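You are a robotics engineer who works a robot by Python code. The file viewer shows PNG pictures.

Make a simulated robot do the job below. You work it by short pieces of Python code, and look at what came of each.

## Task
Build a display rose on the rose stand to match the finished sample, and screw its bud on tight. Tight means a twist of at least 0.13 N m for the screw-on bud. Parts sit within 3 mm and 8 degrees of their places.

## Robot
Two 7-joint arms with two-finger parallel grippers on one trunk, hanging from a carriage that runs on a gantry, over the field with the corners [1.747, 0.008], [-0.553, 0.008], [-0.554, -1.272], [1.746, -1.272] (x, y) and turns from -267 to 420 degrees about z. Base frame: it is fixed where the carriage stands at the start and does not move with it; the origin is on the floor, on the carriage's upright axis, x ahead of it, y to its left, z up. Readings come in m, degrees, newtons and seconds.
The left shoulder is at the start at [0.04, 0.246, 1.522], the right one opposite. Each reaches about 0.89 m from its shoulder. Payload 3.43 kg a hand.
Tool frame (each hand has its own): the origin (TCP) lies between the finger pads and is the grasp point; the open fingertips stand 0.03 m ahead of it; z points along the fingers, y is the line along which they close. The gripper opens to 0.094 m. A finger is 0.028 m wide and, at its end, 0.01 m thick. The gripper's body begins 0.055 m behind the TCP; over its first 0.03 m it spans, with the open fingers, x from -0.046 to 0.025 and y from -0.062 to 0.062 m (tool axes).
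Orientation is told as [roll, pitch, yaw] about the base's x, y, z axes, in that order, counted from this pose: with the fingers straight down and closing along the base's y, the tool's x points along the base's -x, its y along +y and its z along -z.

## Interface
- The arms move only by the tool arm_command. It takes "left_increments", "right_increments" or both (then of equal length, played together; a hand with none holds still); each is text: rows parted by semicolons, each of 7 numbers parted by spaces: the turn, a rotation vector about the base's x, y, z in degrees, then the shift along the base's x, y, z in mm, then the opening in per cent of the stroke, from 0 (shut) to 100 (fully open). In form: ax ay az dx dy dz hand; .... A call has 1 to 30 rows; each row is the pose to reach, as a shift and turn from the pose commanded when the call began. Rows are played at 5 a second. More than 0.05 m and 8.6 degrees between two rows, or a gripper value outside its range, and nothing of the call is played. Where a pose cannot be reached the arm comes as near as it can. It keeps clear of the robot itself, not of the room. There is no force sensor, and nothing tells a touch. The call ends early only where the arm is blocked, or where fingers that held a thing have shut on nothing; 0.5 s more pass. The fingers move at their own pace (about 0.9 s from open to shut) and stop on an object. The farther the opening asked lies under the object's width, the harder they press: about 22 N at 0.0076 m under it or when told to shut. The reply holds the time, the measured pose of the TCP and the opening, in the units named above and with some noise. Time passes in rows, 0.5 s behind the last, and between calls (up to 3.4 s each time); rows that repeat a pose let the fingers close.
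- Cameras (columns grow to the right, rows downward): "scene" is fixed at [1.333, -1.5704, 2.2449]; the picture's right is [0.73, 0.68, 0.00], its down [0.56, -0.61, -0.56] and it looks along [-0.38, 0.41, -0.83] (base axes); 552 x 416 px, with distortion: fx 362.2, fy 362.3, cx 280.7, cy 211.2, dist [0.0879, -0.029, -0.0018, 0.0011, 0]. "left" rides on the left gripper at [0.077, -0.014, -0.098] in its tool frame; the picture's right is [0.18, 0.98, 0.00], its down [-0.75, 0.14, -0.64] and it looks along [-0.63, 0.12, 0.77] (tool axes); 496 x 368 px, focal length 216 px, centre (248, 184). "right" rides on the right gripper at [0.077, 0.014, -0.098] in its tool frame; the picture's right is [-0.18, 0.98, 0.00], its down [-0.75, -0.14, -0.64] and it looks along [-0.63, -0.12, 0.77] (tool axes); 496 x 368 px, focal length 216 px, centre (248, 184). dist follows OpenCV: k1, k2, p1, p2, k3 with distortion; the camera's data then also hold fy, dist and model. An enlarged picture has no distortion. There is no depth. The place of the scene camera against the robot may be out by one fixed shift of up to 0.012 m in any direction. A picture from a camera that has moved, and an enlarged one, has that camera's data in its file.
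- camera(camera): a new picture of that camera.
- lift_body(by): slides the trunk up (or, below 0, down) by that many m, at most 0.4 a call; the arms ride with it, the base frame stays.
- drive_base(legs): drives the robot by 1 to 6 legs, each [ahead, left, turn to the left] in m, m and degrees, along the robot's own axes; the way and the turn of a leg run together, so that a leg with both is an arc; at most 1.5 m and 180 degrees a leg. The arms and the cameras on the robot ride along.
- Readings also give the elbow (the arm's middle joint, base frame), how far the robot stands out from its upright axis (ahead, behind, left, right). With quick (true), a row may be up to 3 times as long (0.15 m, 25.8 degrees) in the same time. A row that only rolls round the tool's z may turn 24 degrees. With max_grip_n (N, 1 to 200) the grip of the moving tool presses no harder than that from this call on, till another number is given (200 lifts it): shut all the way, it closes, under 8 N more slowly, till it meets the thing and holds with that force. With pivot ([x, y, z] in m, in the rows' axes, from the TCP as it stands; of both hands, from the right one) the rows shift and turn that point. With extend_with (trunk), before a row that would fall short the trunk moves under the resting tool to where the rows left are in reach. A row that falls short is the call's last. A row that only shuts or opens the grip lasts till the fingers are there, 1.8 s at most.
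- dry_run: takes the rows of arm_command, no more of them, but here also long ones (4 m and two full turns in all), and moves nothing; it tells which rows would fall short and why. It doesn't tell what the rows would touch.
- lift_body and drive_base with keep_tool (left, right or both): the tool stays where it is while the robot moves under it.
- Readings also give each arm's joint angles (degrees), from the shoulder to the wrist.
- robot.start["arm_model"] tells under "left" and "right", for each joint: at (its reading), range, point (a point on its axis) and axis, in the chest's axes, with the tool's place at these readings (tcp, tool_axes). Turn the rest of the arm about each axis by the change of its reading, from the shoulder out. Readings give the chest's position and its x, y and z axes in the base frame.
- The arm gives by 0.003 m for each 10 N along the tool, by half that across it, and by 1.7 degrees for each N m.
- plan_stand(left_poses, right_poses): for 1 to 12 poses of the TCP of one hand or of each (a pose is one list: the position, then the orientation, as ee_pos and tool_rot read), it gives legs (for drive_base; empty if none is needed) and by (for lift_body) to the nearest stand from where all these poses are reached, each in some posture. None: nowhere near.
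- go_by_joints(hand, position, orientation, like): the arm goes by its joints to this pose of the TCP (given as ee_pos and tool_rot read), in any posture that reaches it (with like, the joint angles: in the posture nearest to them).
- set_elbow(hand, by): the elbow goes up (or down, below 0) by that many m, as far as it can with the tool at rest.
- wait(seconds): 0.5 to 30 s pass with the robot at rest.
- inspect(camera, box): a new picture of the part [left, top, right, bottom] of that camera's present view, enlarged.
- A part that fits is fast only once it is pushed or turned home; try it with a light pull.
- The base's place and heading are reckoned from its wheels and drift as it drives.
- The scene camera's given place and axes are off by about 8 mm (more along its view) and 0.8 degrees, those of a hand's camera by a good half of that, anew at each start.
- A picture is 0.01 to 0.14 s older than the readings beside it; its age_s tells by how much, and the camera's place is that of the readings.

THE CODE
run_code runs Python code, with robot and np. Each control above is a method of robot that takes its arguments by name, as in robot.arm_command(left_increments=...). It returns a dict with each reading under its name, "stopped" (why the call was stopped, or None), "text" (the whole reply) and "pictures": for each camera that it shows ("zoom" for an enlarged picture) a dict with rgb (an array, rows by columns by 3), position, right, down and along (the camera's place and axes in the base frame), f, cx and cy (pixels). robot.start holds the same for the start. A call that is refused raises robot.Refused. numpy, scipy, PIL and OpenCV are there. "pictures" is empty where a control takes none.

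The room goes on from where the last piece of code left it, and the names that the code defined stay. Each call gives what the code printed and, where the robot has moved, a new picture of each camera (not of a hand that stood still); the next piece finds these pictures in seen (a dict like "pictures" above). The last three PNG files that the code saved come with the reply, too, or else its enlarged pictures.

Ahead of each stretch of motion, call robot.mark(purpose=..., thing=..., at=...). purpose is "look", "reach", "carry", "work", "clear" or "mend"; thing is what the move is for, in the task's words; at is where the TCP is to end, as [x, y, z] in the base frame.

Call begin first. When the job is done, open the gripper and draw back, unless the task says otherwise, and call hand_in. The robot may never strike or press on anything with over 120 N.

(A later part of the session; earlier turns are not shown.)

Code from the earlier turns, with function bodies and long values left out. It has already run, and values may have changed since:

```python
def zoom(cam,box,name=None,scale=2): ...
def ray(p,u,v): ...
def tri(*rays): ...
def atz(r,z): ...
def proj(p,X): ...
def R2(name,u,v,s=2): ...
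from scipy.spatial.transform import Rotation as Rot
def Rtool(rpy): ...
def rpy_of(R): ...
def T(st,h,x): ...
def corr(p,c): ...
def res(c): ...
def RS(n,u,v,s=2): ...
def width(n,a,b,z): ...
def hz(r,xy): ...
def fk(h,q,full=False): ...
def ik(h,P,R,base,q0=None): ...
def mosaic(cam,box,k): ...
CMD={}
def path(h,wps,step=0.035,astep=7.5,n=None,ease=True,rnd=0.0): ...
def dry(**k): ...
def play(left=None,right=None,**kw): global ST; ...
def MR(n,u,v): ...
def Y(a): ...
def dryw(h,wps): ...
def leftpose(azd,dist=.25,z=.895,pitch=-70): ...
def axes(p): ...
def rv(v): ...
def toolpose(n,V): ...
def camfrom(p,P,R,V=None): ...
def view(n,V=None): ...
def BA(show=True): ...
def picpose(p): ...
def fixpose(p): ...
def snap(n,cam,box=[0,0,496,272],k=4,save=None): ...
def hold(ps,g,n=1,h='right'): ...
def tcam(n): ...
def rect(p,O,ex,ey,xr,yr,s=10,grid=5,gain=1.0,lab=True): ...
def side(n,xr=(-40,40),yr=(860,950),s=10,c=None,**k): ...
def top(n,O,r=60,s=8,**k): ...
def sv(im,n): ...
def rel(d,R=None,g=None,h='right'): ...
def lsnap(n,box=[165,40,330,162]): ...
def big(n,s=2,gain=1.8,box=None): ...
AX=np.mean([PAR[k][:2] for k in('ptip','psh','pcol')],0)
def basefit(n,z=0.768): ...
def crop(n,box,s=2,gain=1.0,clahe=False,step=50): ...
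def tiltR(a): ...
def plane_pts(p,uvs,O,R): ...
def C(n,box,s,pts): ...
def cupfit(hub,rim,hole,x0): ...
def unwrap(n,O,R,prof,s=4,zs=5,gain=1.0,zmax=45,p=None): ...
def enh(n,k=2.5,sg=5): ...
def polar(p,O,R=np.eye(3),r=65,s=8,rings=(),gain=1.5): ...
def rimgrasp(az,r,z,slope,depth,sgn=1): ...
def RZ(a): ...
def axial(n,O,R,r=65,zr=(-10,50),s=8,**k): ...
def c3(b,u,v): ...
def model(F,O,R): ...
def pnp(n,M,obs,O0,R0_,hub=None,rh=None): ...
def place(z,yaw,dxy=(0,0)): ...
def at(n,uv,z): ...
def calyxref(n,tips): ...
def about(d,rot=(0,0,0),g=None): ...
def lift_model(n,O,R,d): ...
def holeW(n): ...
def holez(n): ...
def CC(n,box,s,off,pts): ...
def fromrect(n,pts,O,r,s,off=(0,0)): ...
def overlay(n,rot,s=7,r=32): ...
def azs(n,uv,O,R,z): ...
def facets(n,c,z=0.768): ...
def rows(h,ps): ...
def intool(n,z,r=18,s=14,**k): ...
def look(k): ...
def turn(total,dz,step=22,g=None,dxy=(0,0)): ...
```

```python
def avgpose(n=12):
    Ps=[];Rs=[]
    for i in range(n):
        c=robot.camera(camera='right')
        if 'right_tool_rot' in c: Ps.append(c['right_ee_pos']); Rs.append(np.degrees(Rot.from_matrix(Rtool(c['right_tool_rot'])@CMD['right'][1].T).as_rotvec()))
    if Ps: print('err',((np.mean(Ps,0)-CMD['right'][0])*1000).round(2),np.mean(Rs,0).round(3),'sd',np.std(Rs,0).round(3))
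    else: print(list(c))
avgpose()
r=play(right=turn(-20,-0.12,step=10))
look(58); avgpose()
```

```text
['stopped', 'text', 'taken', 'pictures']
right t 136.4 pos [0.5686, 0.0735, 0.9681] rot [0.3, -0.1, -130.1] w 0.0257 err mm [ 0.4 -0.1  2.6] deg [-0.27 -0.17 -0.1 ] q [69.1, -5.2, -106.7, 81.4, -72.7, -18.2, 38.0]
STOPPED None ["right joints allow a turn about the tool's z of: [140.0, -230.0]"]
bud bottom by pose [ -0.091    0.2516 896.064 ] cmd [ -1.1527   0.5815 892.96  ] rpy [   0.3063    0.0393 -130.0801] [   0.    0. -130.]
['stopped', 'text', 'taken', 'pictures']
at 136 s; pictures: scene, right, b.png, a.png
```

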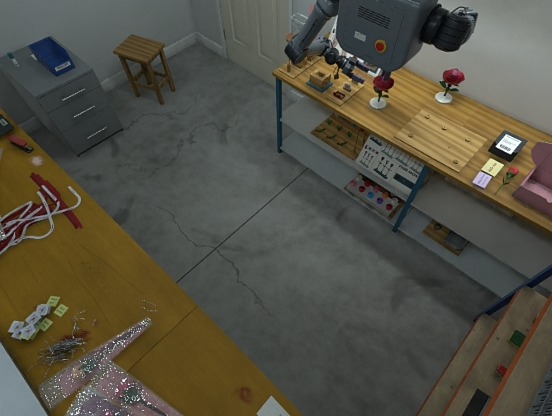

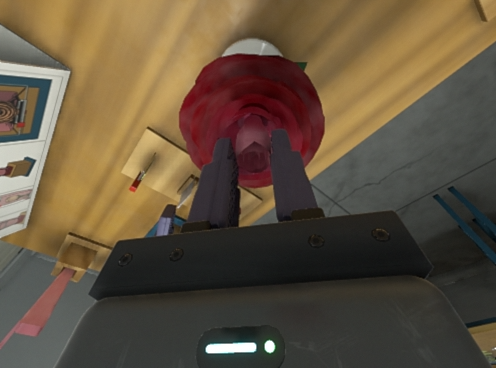

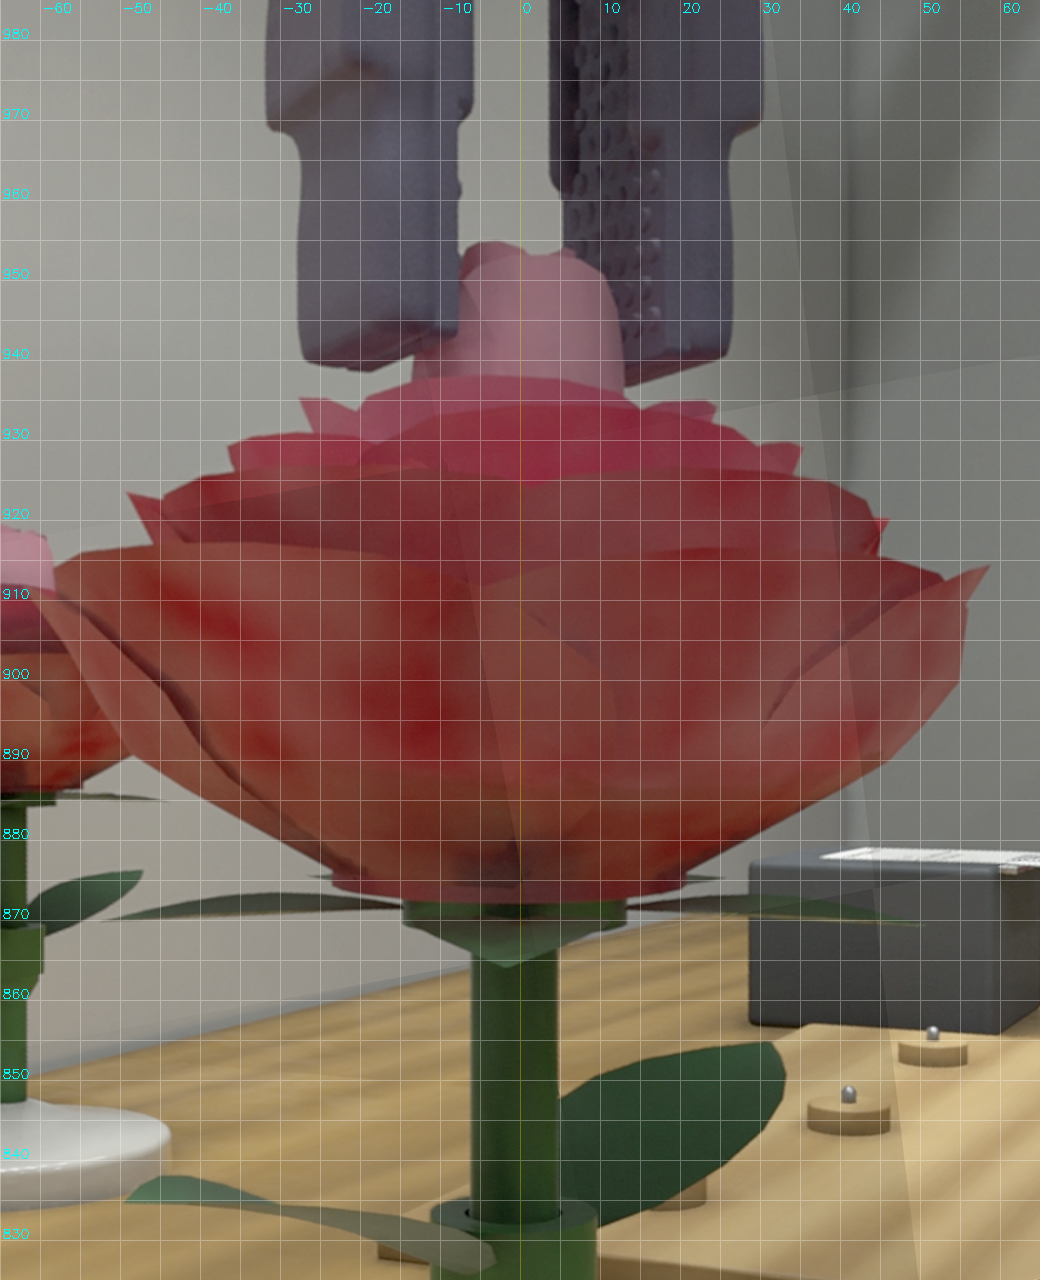

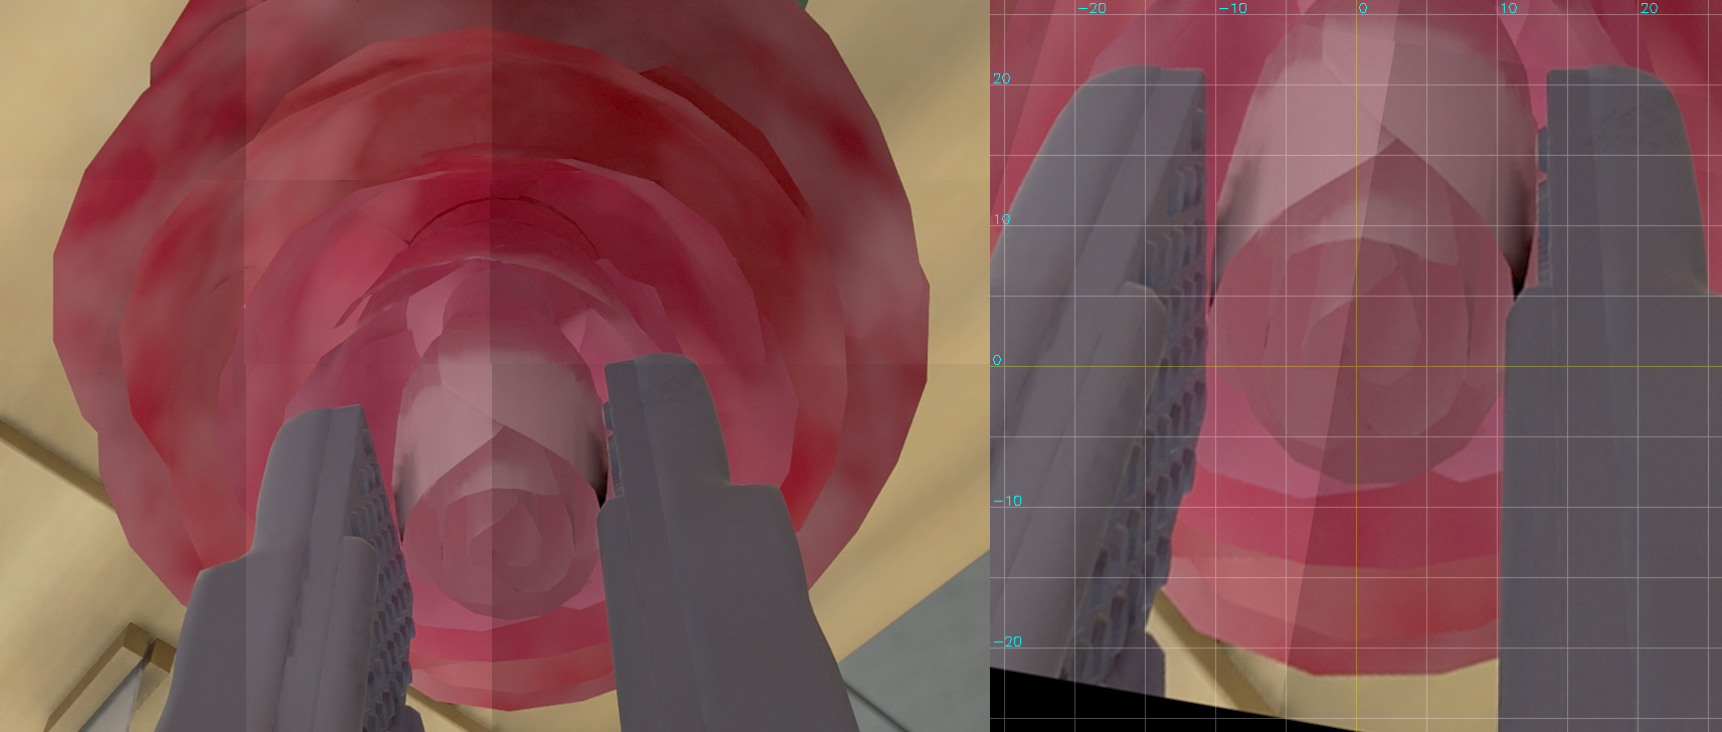

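```python
r=play(right=turn(-20,-0.3,step=10))
look(59)
```

```text
right t 137.5 pos [0.5682, 0.0739, 0.968] rot [0.3, 0.4, -150.0] w 0.0257 err mm [0.2 0.  2.8] deg [-0.06 -0.5  -0.  ] q [68.6, -5.2, -105.9, 81.2, -73.5, -18.8, 57.8]
STOPPED None ["right joints allow a turn about the tool's z of: [120.0, -250.0]"]
bud bottom by pose [  0.1019   0.746  897.0461] cmd [ -1.1527   0.5815 892.66  ] rpy [   0.3241    0.3808 -150.0552] [   0.    0. -150.]
at 137 s; pictures: scene, right, b.png, a.png
```

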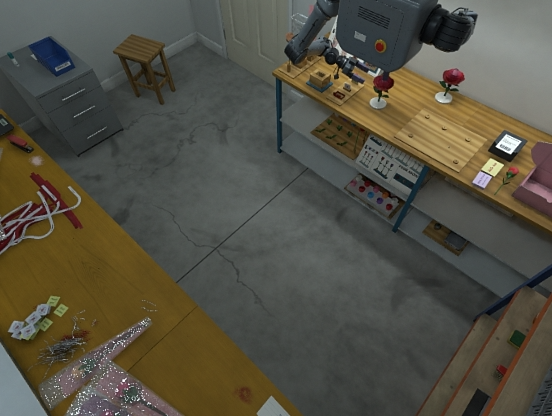

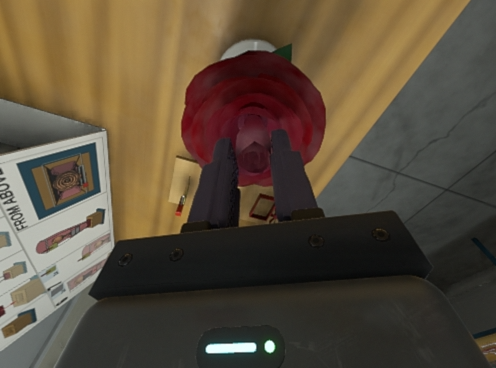

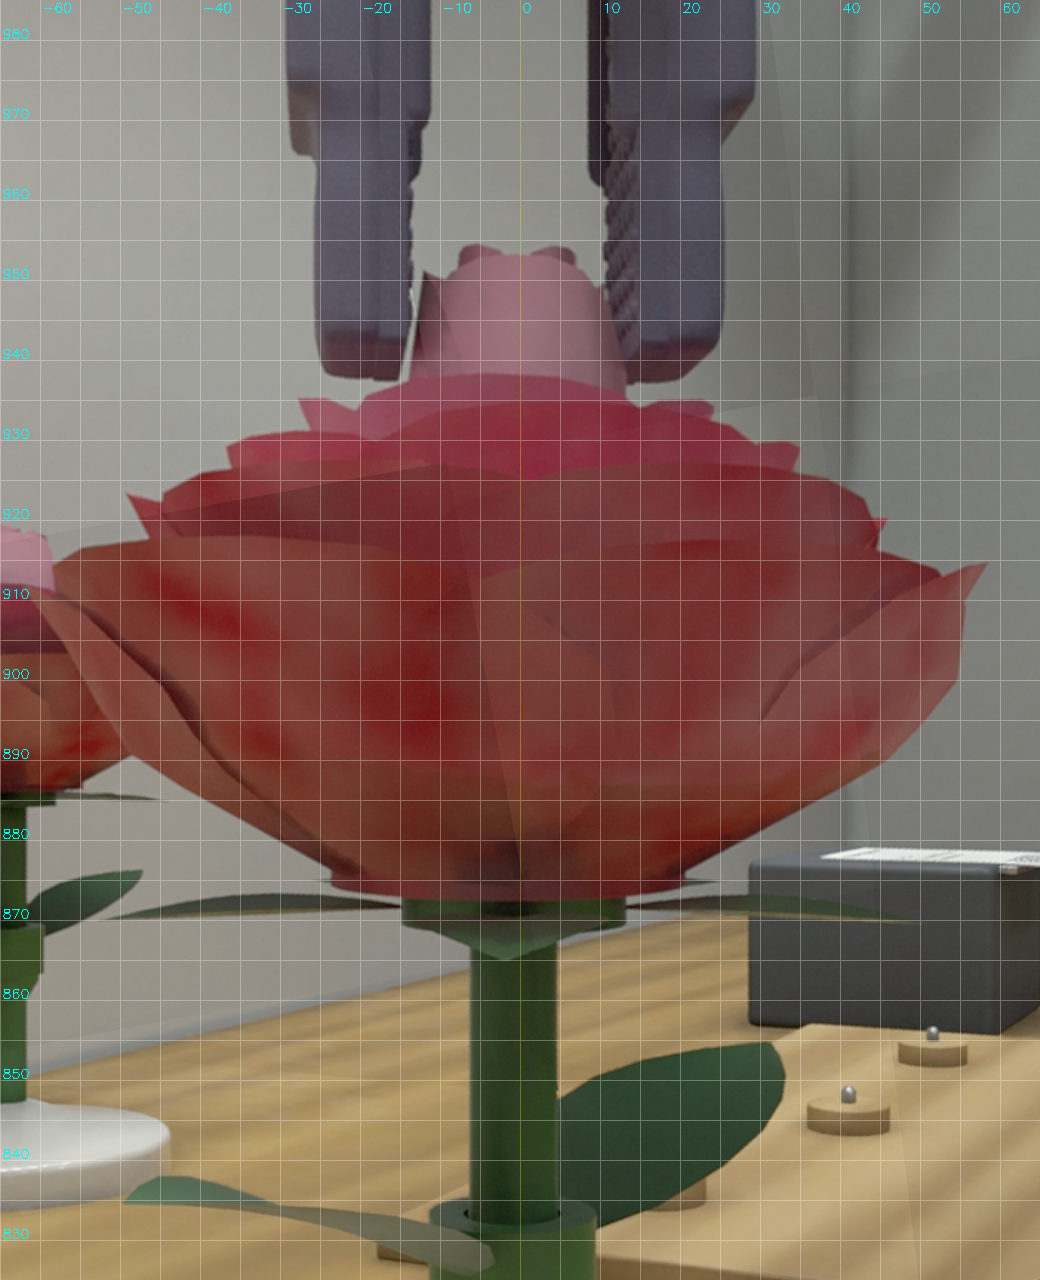

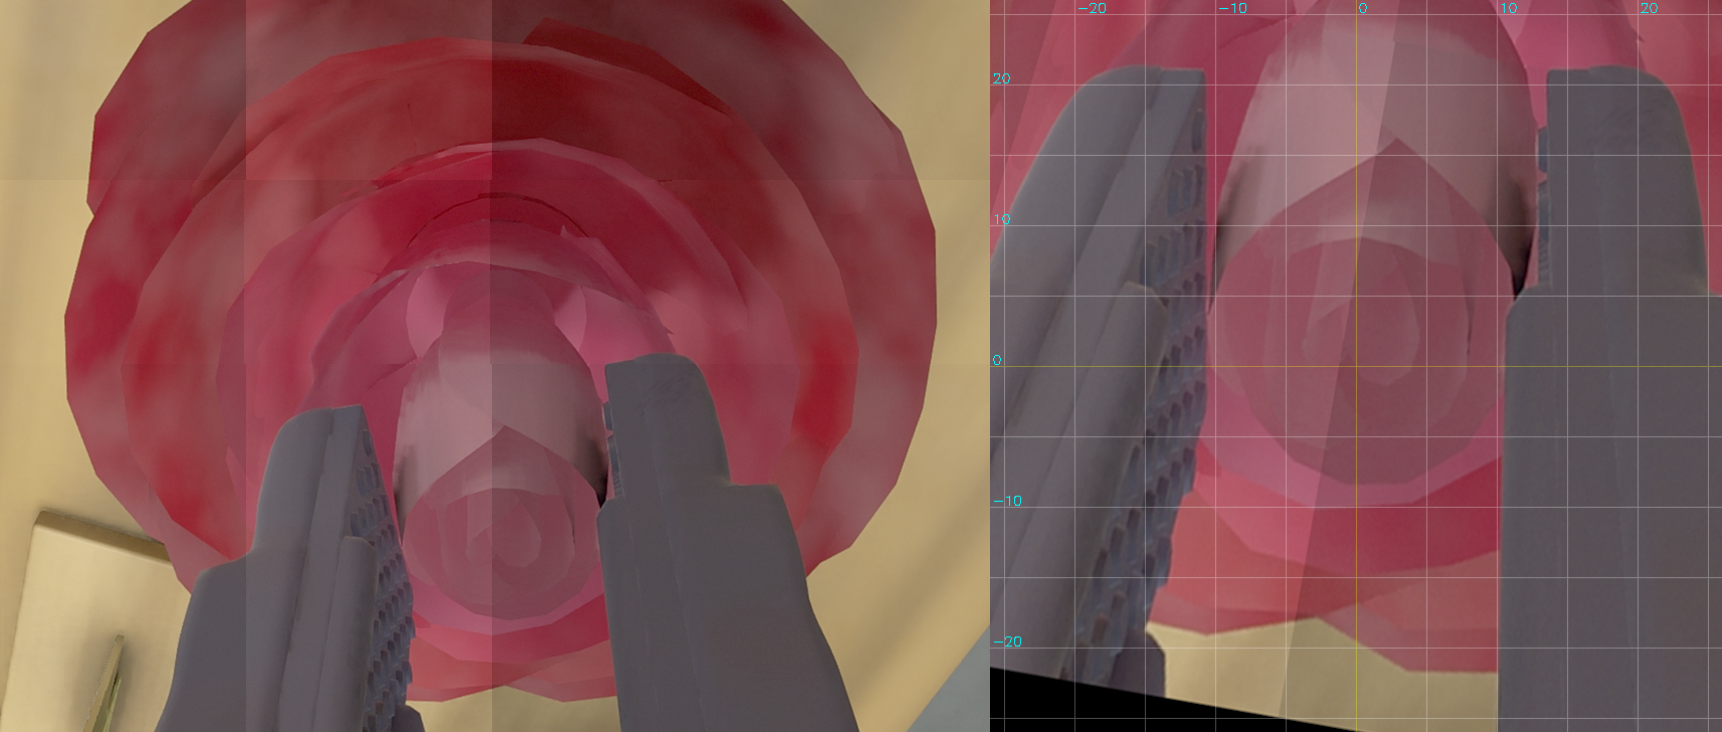

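```python
r=play(right=turn(-18,-0.2,step=10,dxy=(.4,0)))
look(60)
```

```text
right t 138.4 pos [0.5685, 0.0739, 0.9677] rot [0.3, 0.2, -168.0] w 0.0257 err mm [ 0.2 -0.2  2.7] deg [-0.25 -0.26 -0.  ] q [69.2, -5.2, -106.8, 81.4, -72.5, -18.0, 75.8]
STOPPED None ["right joints allow a turn about the tool's z of: [100.0, -270.0]"]
bud bottom by pose [ -0.5649  -0.4481 895.0566] cmd [ -0.7527   0.5815 892.46  ] rpy [   0.4167    0.2013 -168.0858] [   0.    0. -168.]
at 138 s; pictures: scene, right, b.png, a.png
```

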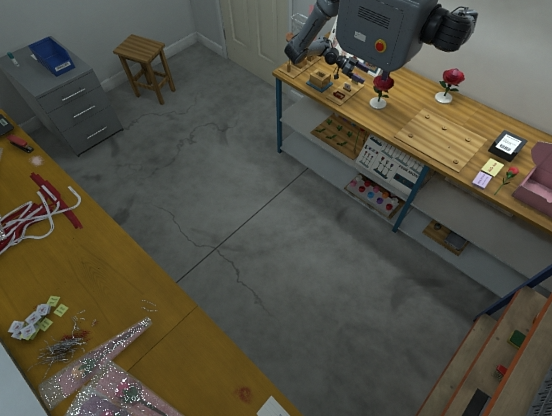

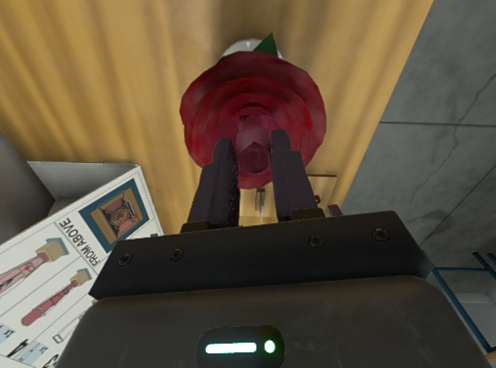

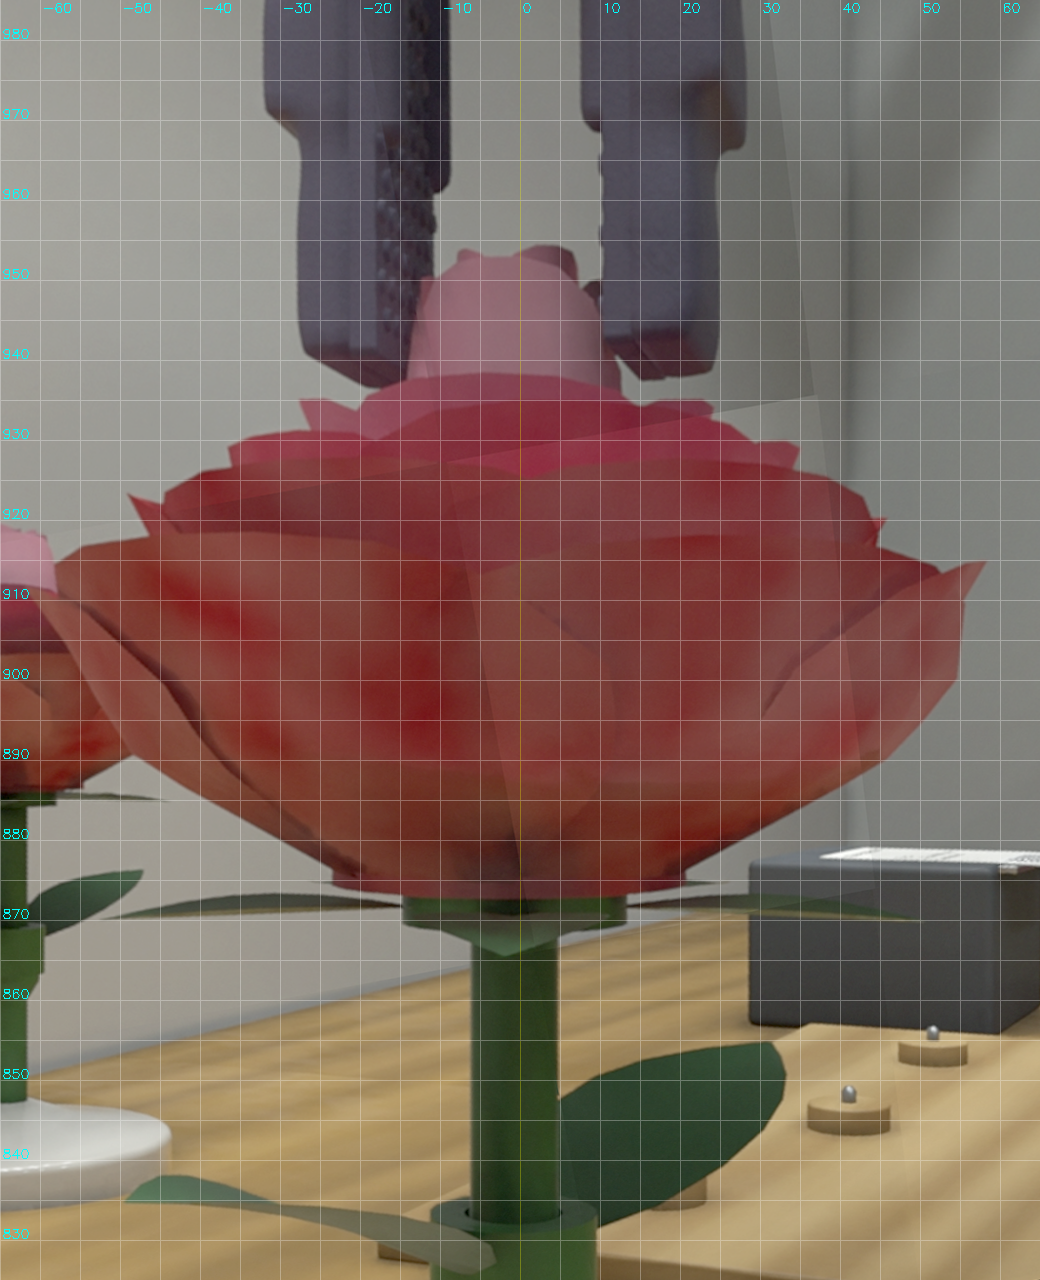

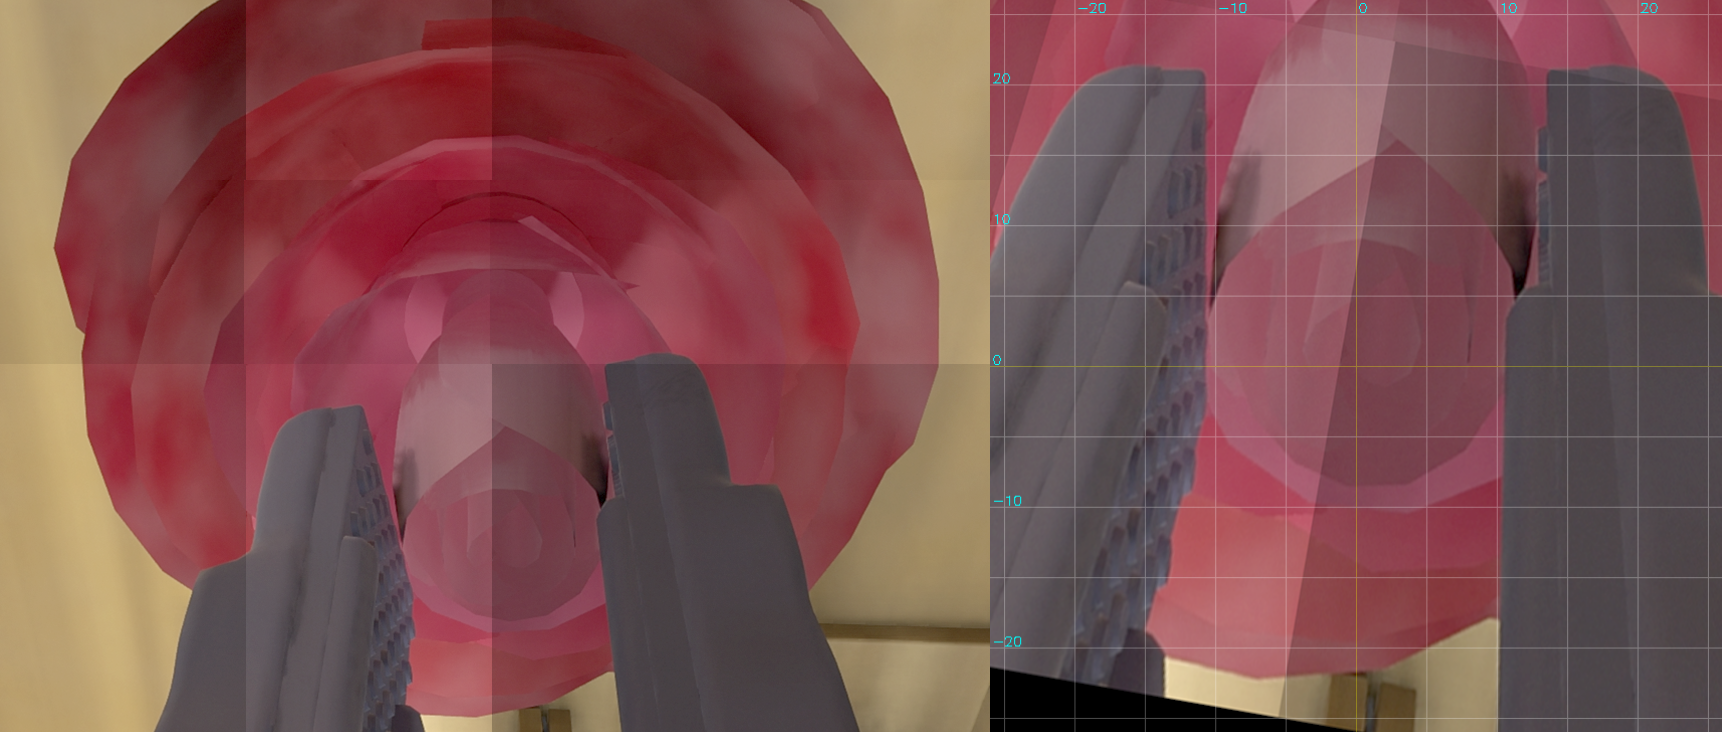

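```python
r=play(right=turn(-15,-0.2,step=10,dxy=(.2,-.2)))
look(61)
```

```text
right t 139.3 pos [0.5686, 0.074, 0.9675] rot [0.5, 0.0, 177.0] w 0.0257 err mm [ 0.1 -0.2  2.7] deg [-0.5   0.03  0.  ] q [70.1, -5.3, -107.7, 81.8, -71.7, -17.0, 91.4]
STOPPED None ["right joints allow a turn about the tool's z of: [90.0, -280.0]"]
bud bottom by pose [ -0.5218  -0.8516 895.6034] cmd [ -0.5527   0.3815 892.26  ] rpy [  0.4921   0.0654 177.0115] [  0.   0. 177.]
at 139 s; pictures: scene, right, b.png, a.png
```

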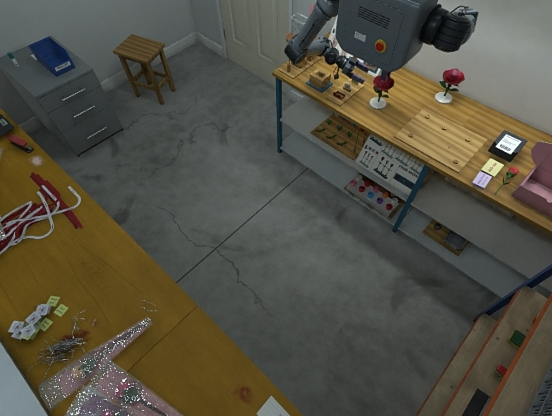

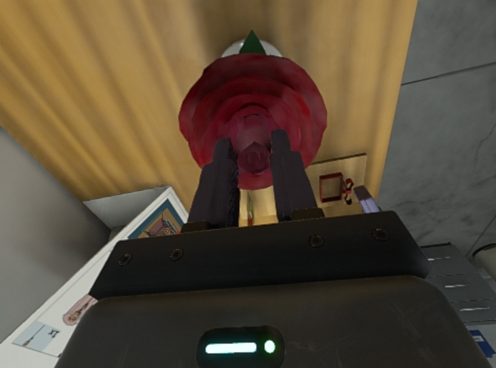

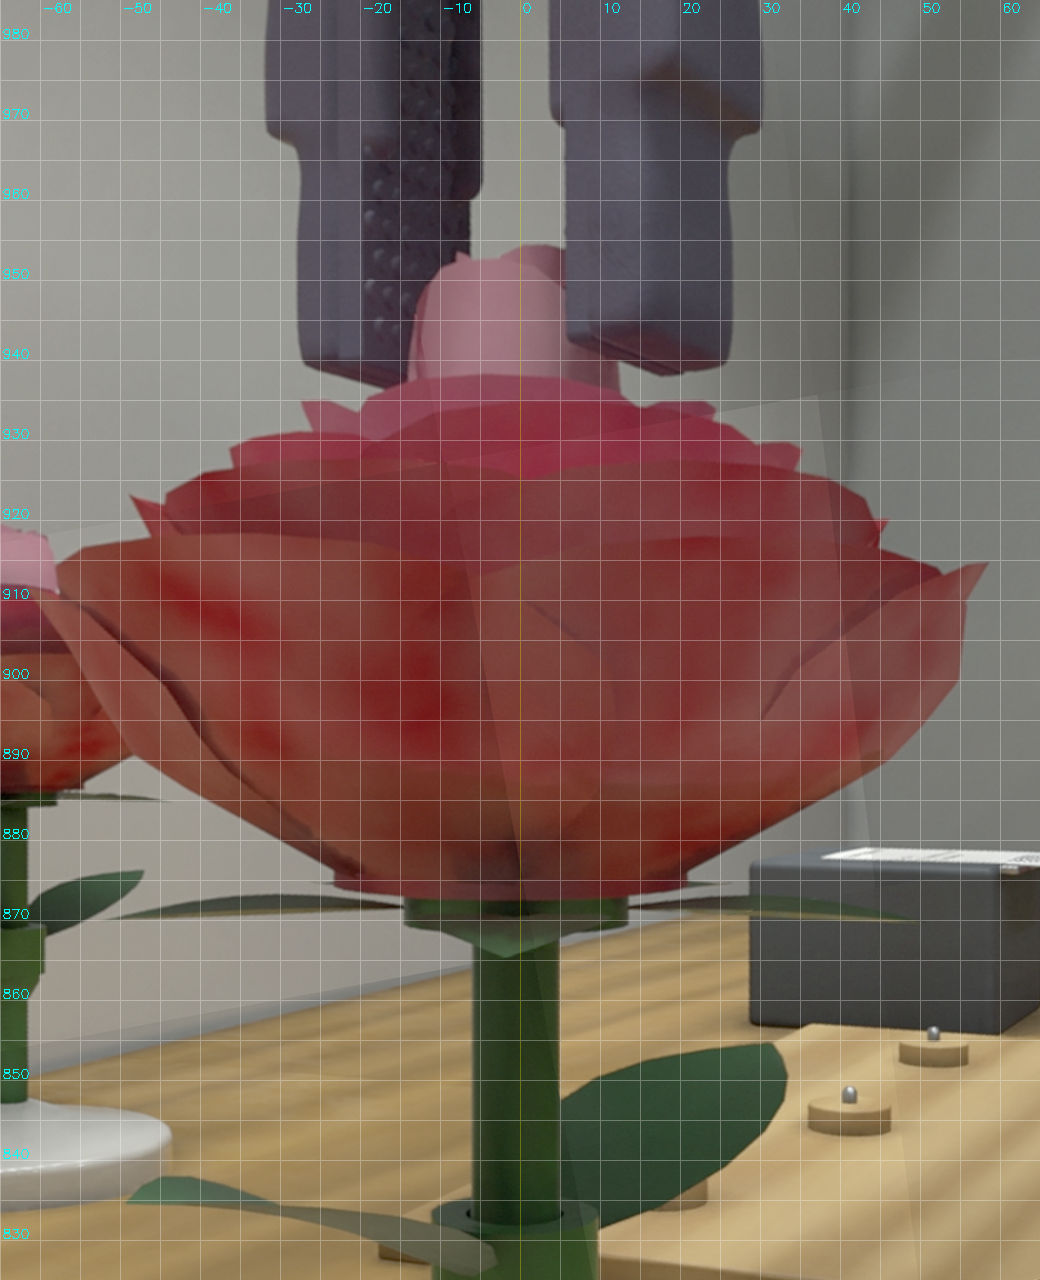

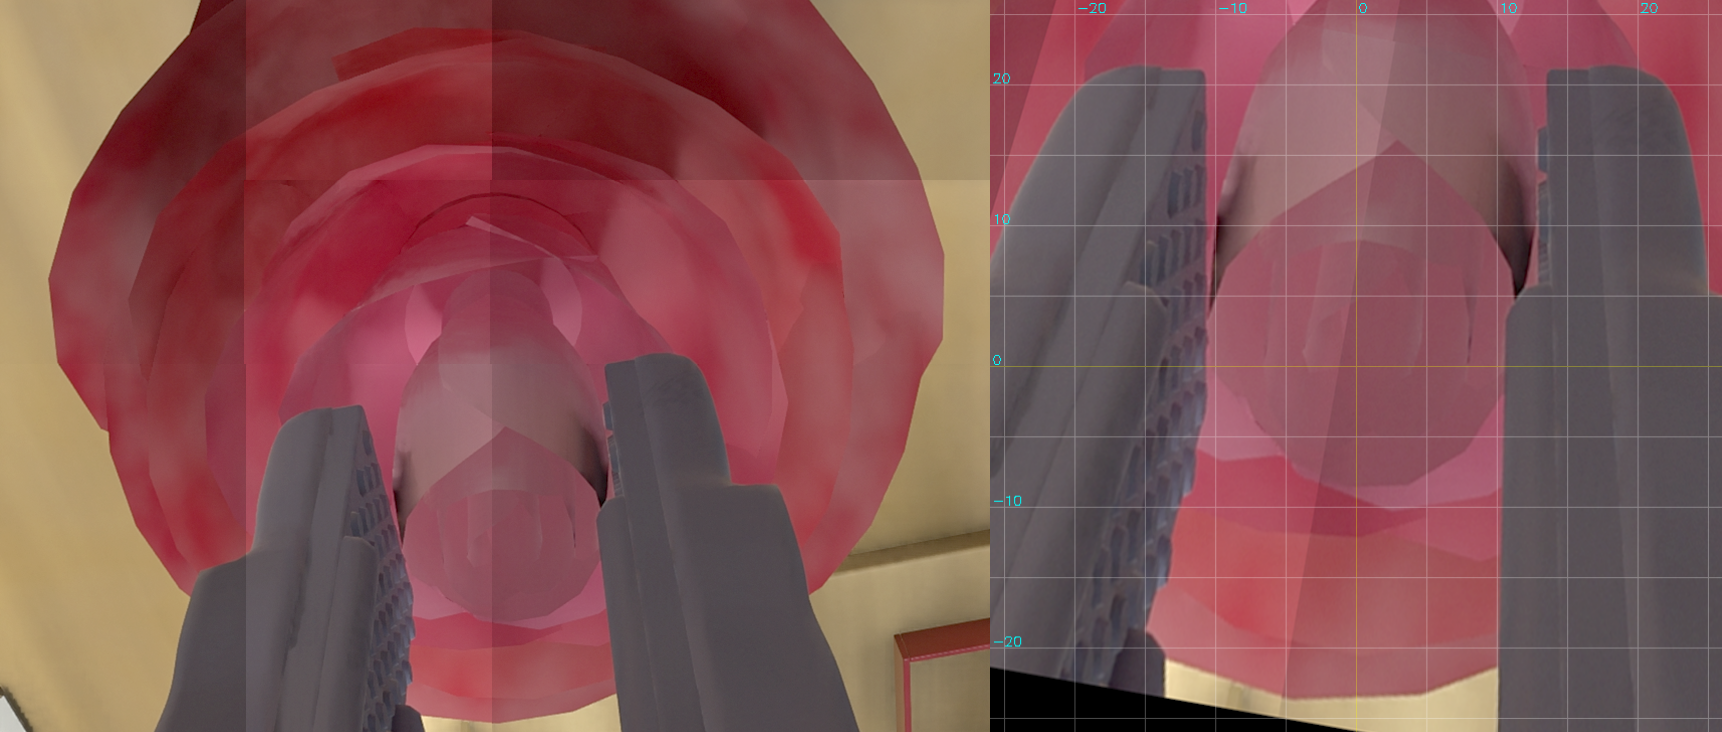

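```python
r=play(right=turn(-18,-0.1,step=10,dxy=(0,-.4)))
look(62)
```

```text
right t 140.3 pos [0.5683, 0.0733, 0.9687] rot [-0.1, 0.1, 159.3] w 0.0257 err mm [-0.3 -0.7  4. ] deg [ 0.06 -0.13  0.3 ] q [69.6, -5.2, -107.4, 82.1, -72.0, -18.2, 109.2]
STOPPED None ["right joints allow a turn about the tool's z of: [70.0, -300.0]"]
bud bottom by pose [ -1.186    0.4565 895.5869] cmd [ -0.5527  -0.0185 892.16  ] rpy [ -0.1788   0.0953 159.3124] [  0.   0. 159.]
at 140 s; pictures: scene, right, b.png, a.png
```

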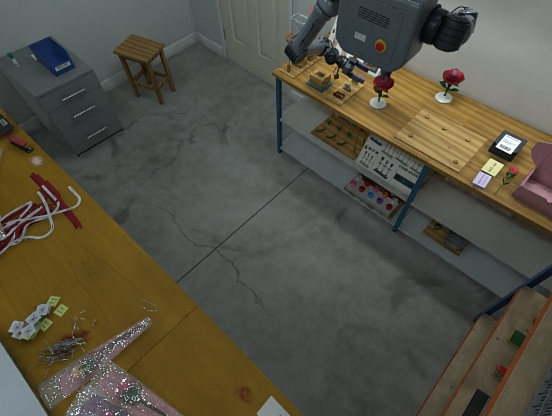

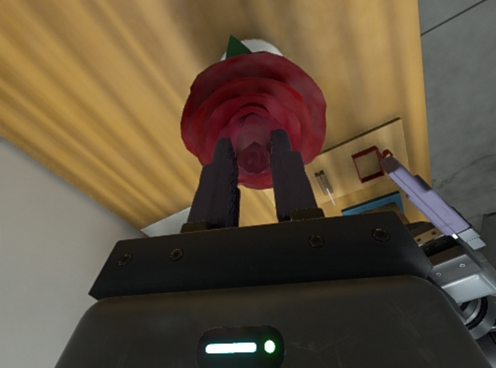

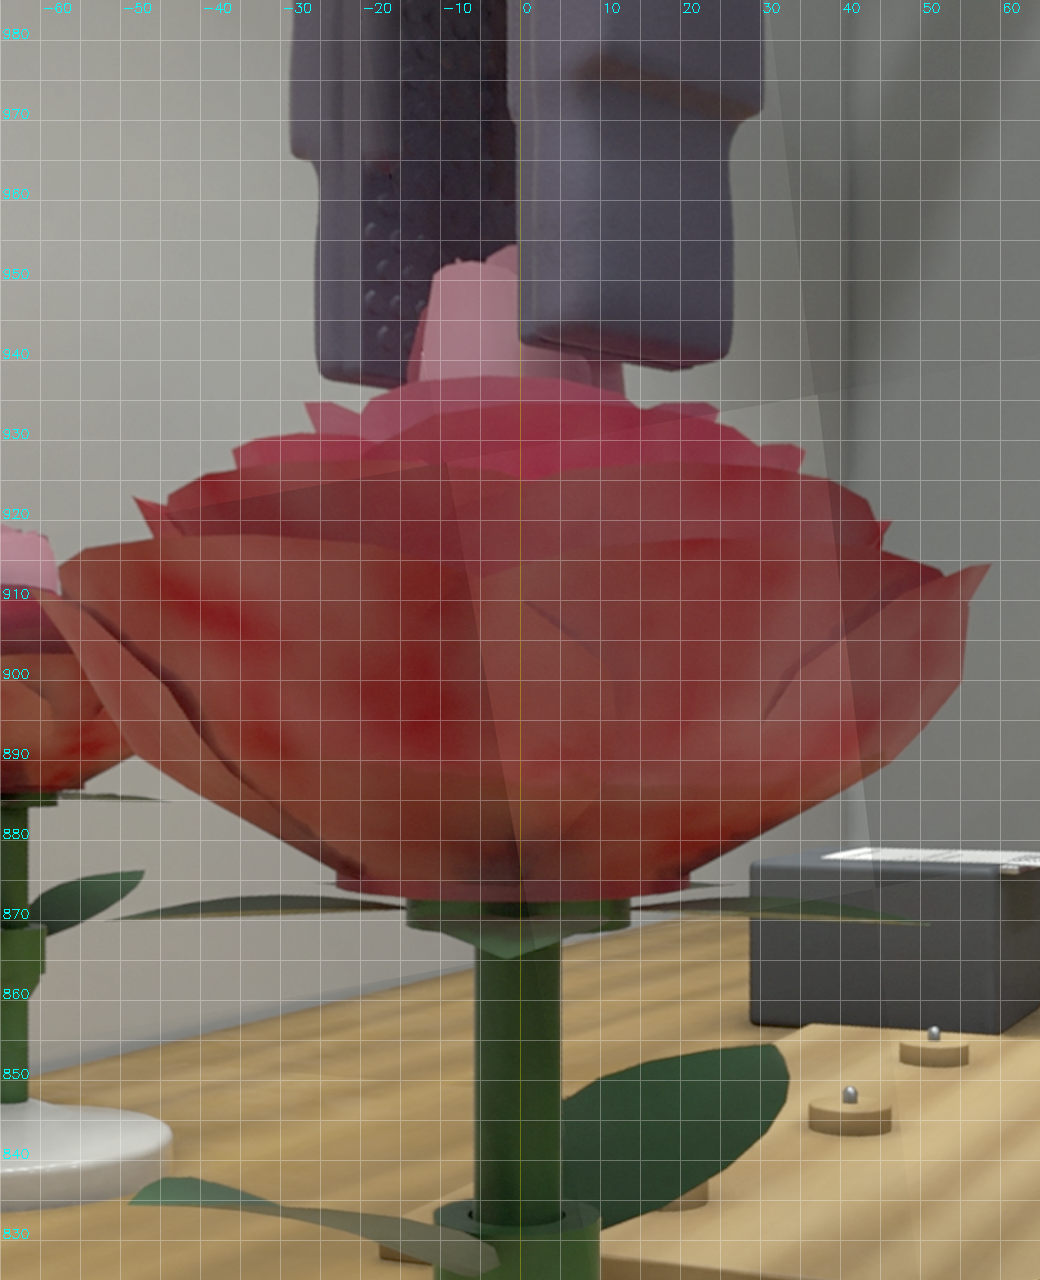

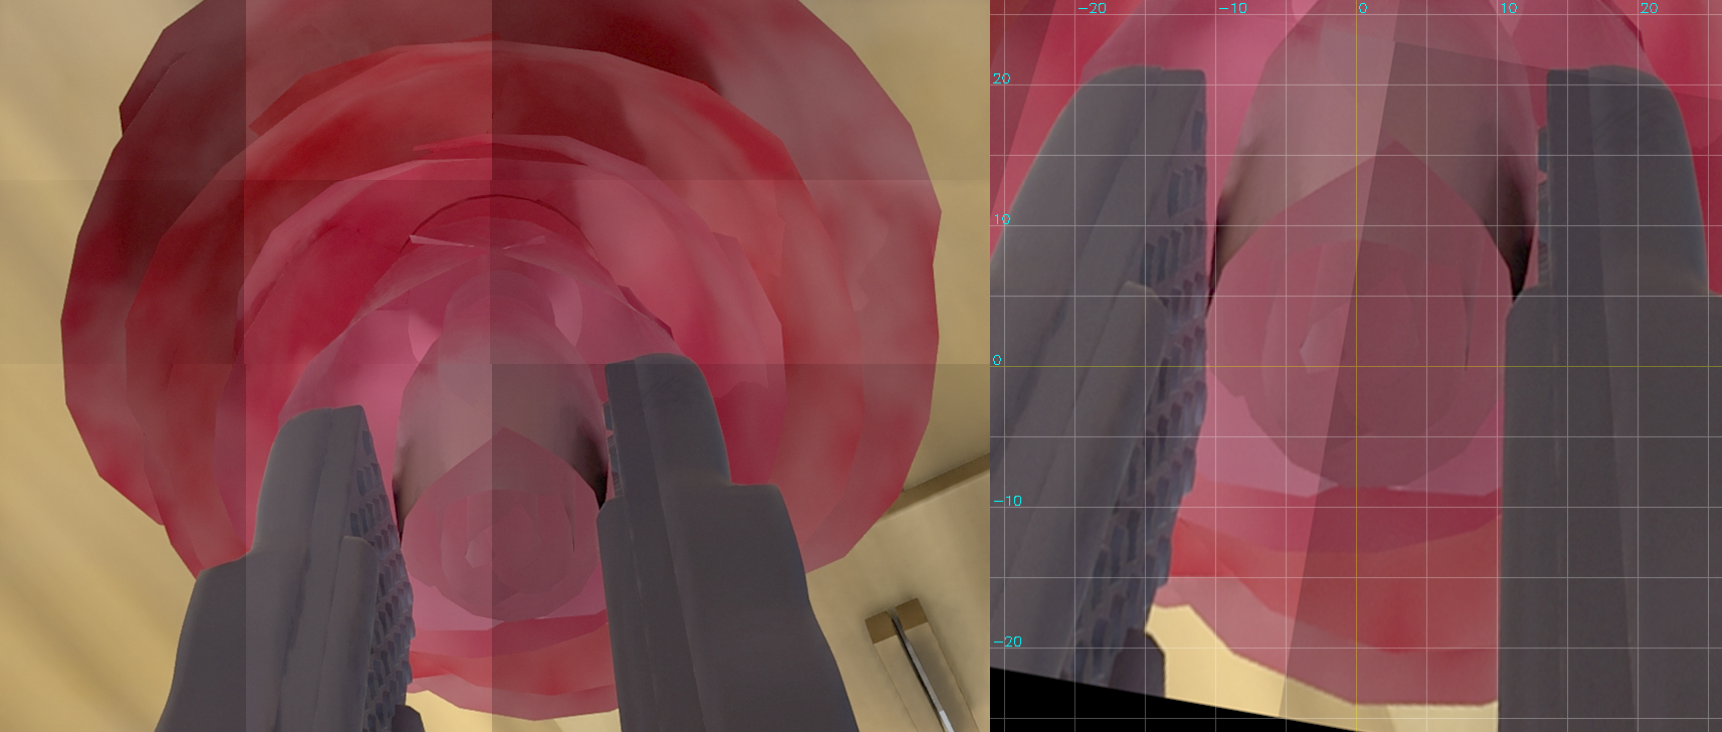

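```python
r=play(right=turn(-12,-0.05,step=6))
look(63)
```

```text
right t 141.2 pos [0.568, 0.0732, 0.9673] rot [0.2, 0.2, 147.6] w 0.0257 err mm [-0.7 -1.   2.7] deg [-0.28 -0.06  0.6 ] q [67.9, -4.7, -105.1, 81.2, -73.7, -19.7, 119.4]
STOPPED None ["right joints allow a turn about the tool's z of: [60.0, -310.0]"]
bud bottom by pose [ -0.291   -1.0056 894.8442] cmd [ -0.5527  -0.0185 892.11  ] rpy [  0.0759   0.189  147.5708] [  0.   0. 147.]
at 141 s; pictures: scene, right, b.png, a.png
```

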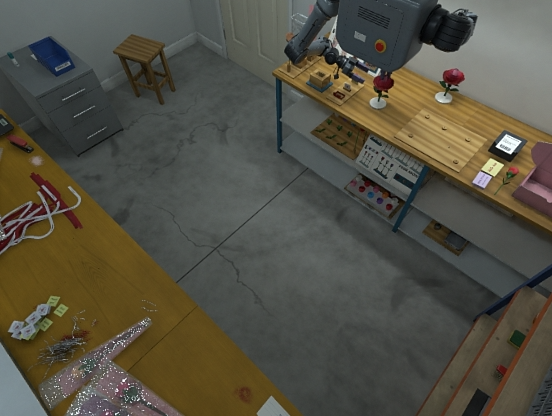

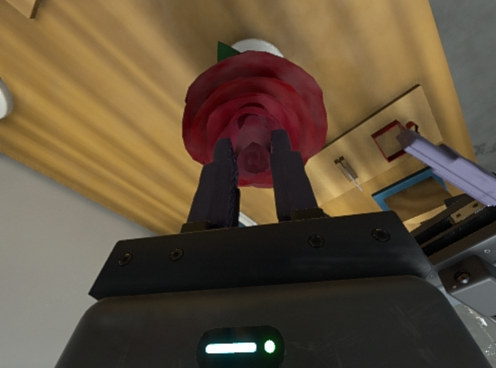

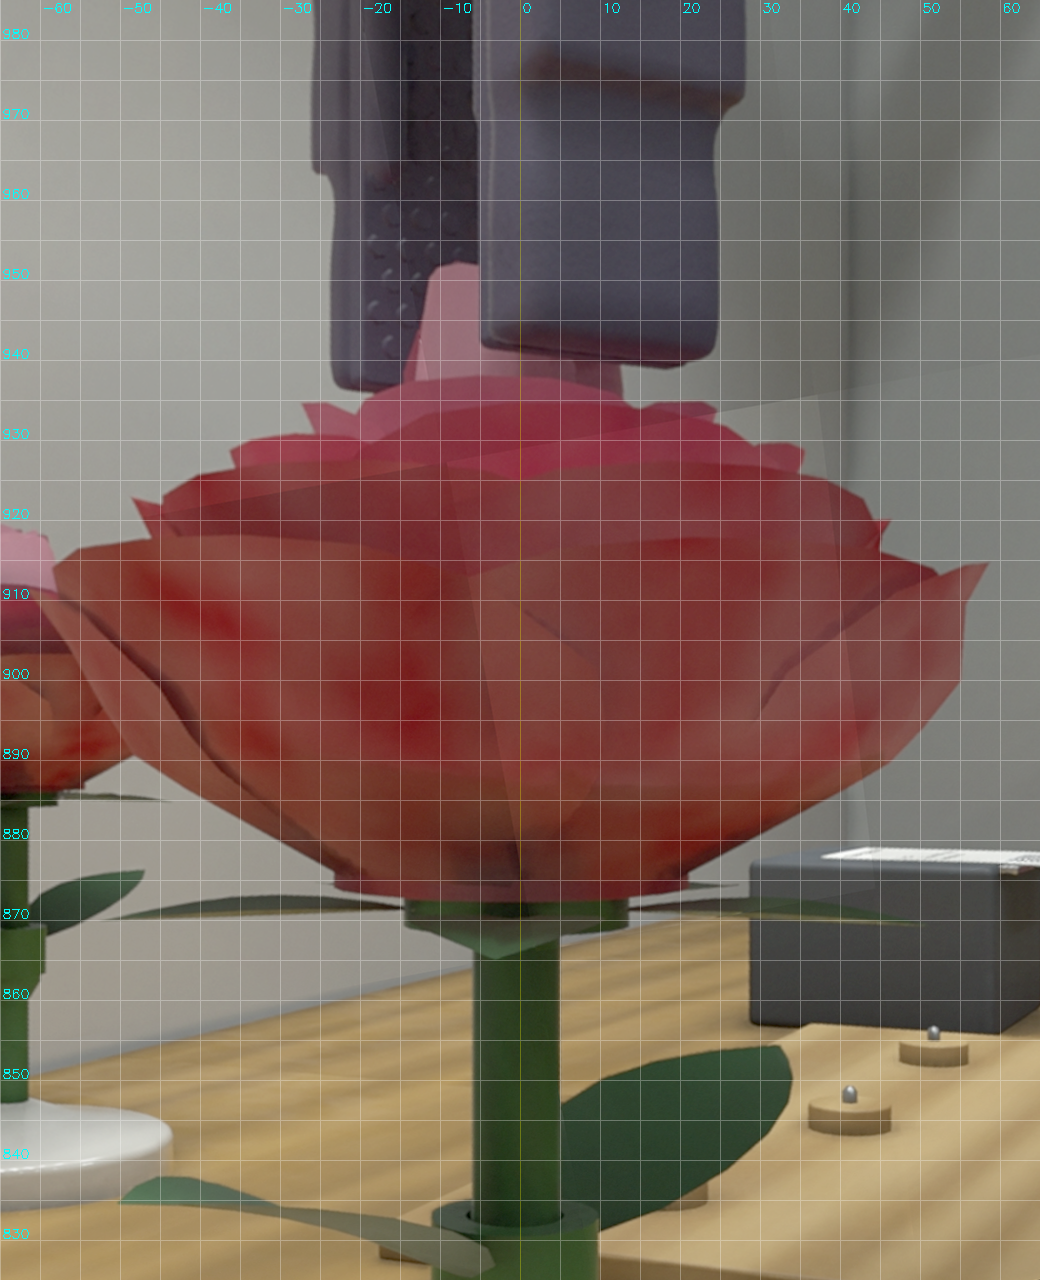

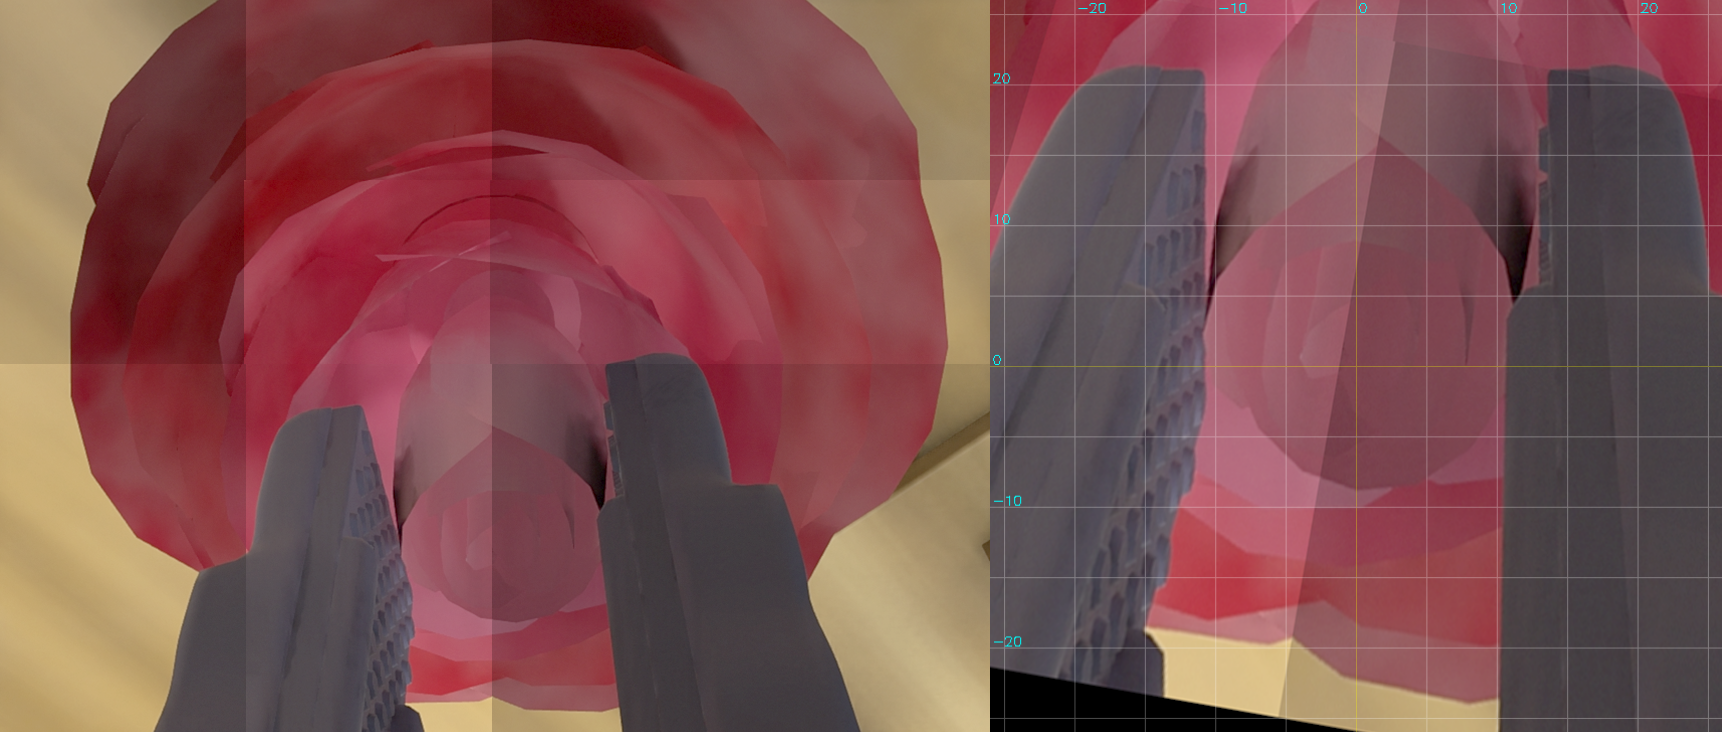

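```python
robot.mark(purpose='work',thing='screw-on bud (light pull)',at=[float(AX[0]),float(AX[1]),0.970])
ps=[about((0,0,1.2),(0,0,.6)),about((0,0,3.0),(0,0,.6)),about((0,0,5.0),(0,0,.6))]
r=play(right=ps)
look(64)
```

```text
right t 143.0 pos [0.5666, 0.0735, 0.9696] rot [0.2, 0.2, 147.5] w 0.0257 err mm [-2.1 -0.7 -0. ] deg [-0.28 -0.06 -0.1 ] q [69.5, -5.2, -106.8, 81.6, -72.4, -17.9, 120.5]
STOPPED None ["right joints allow a turn about the tool's z of: [50.0, -310.0]"]
bud bottom by pose [ -1.9662   0.7144 896.9089] cmd [ -0.5527  -0.0185 897.11  ] rpy [  0.1222   0.228  147.5207] [  0.    0.  147.6]
at 143 s; pictures: scene, b.png, a.png
```

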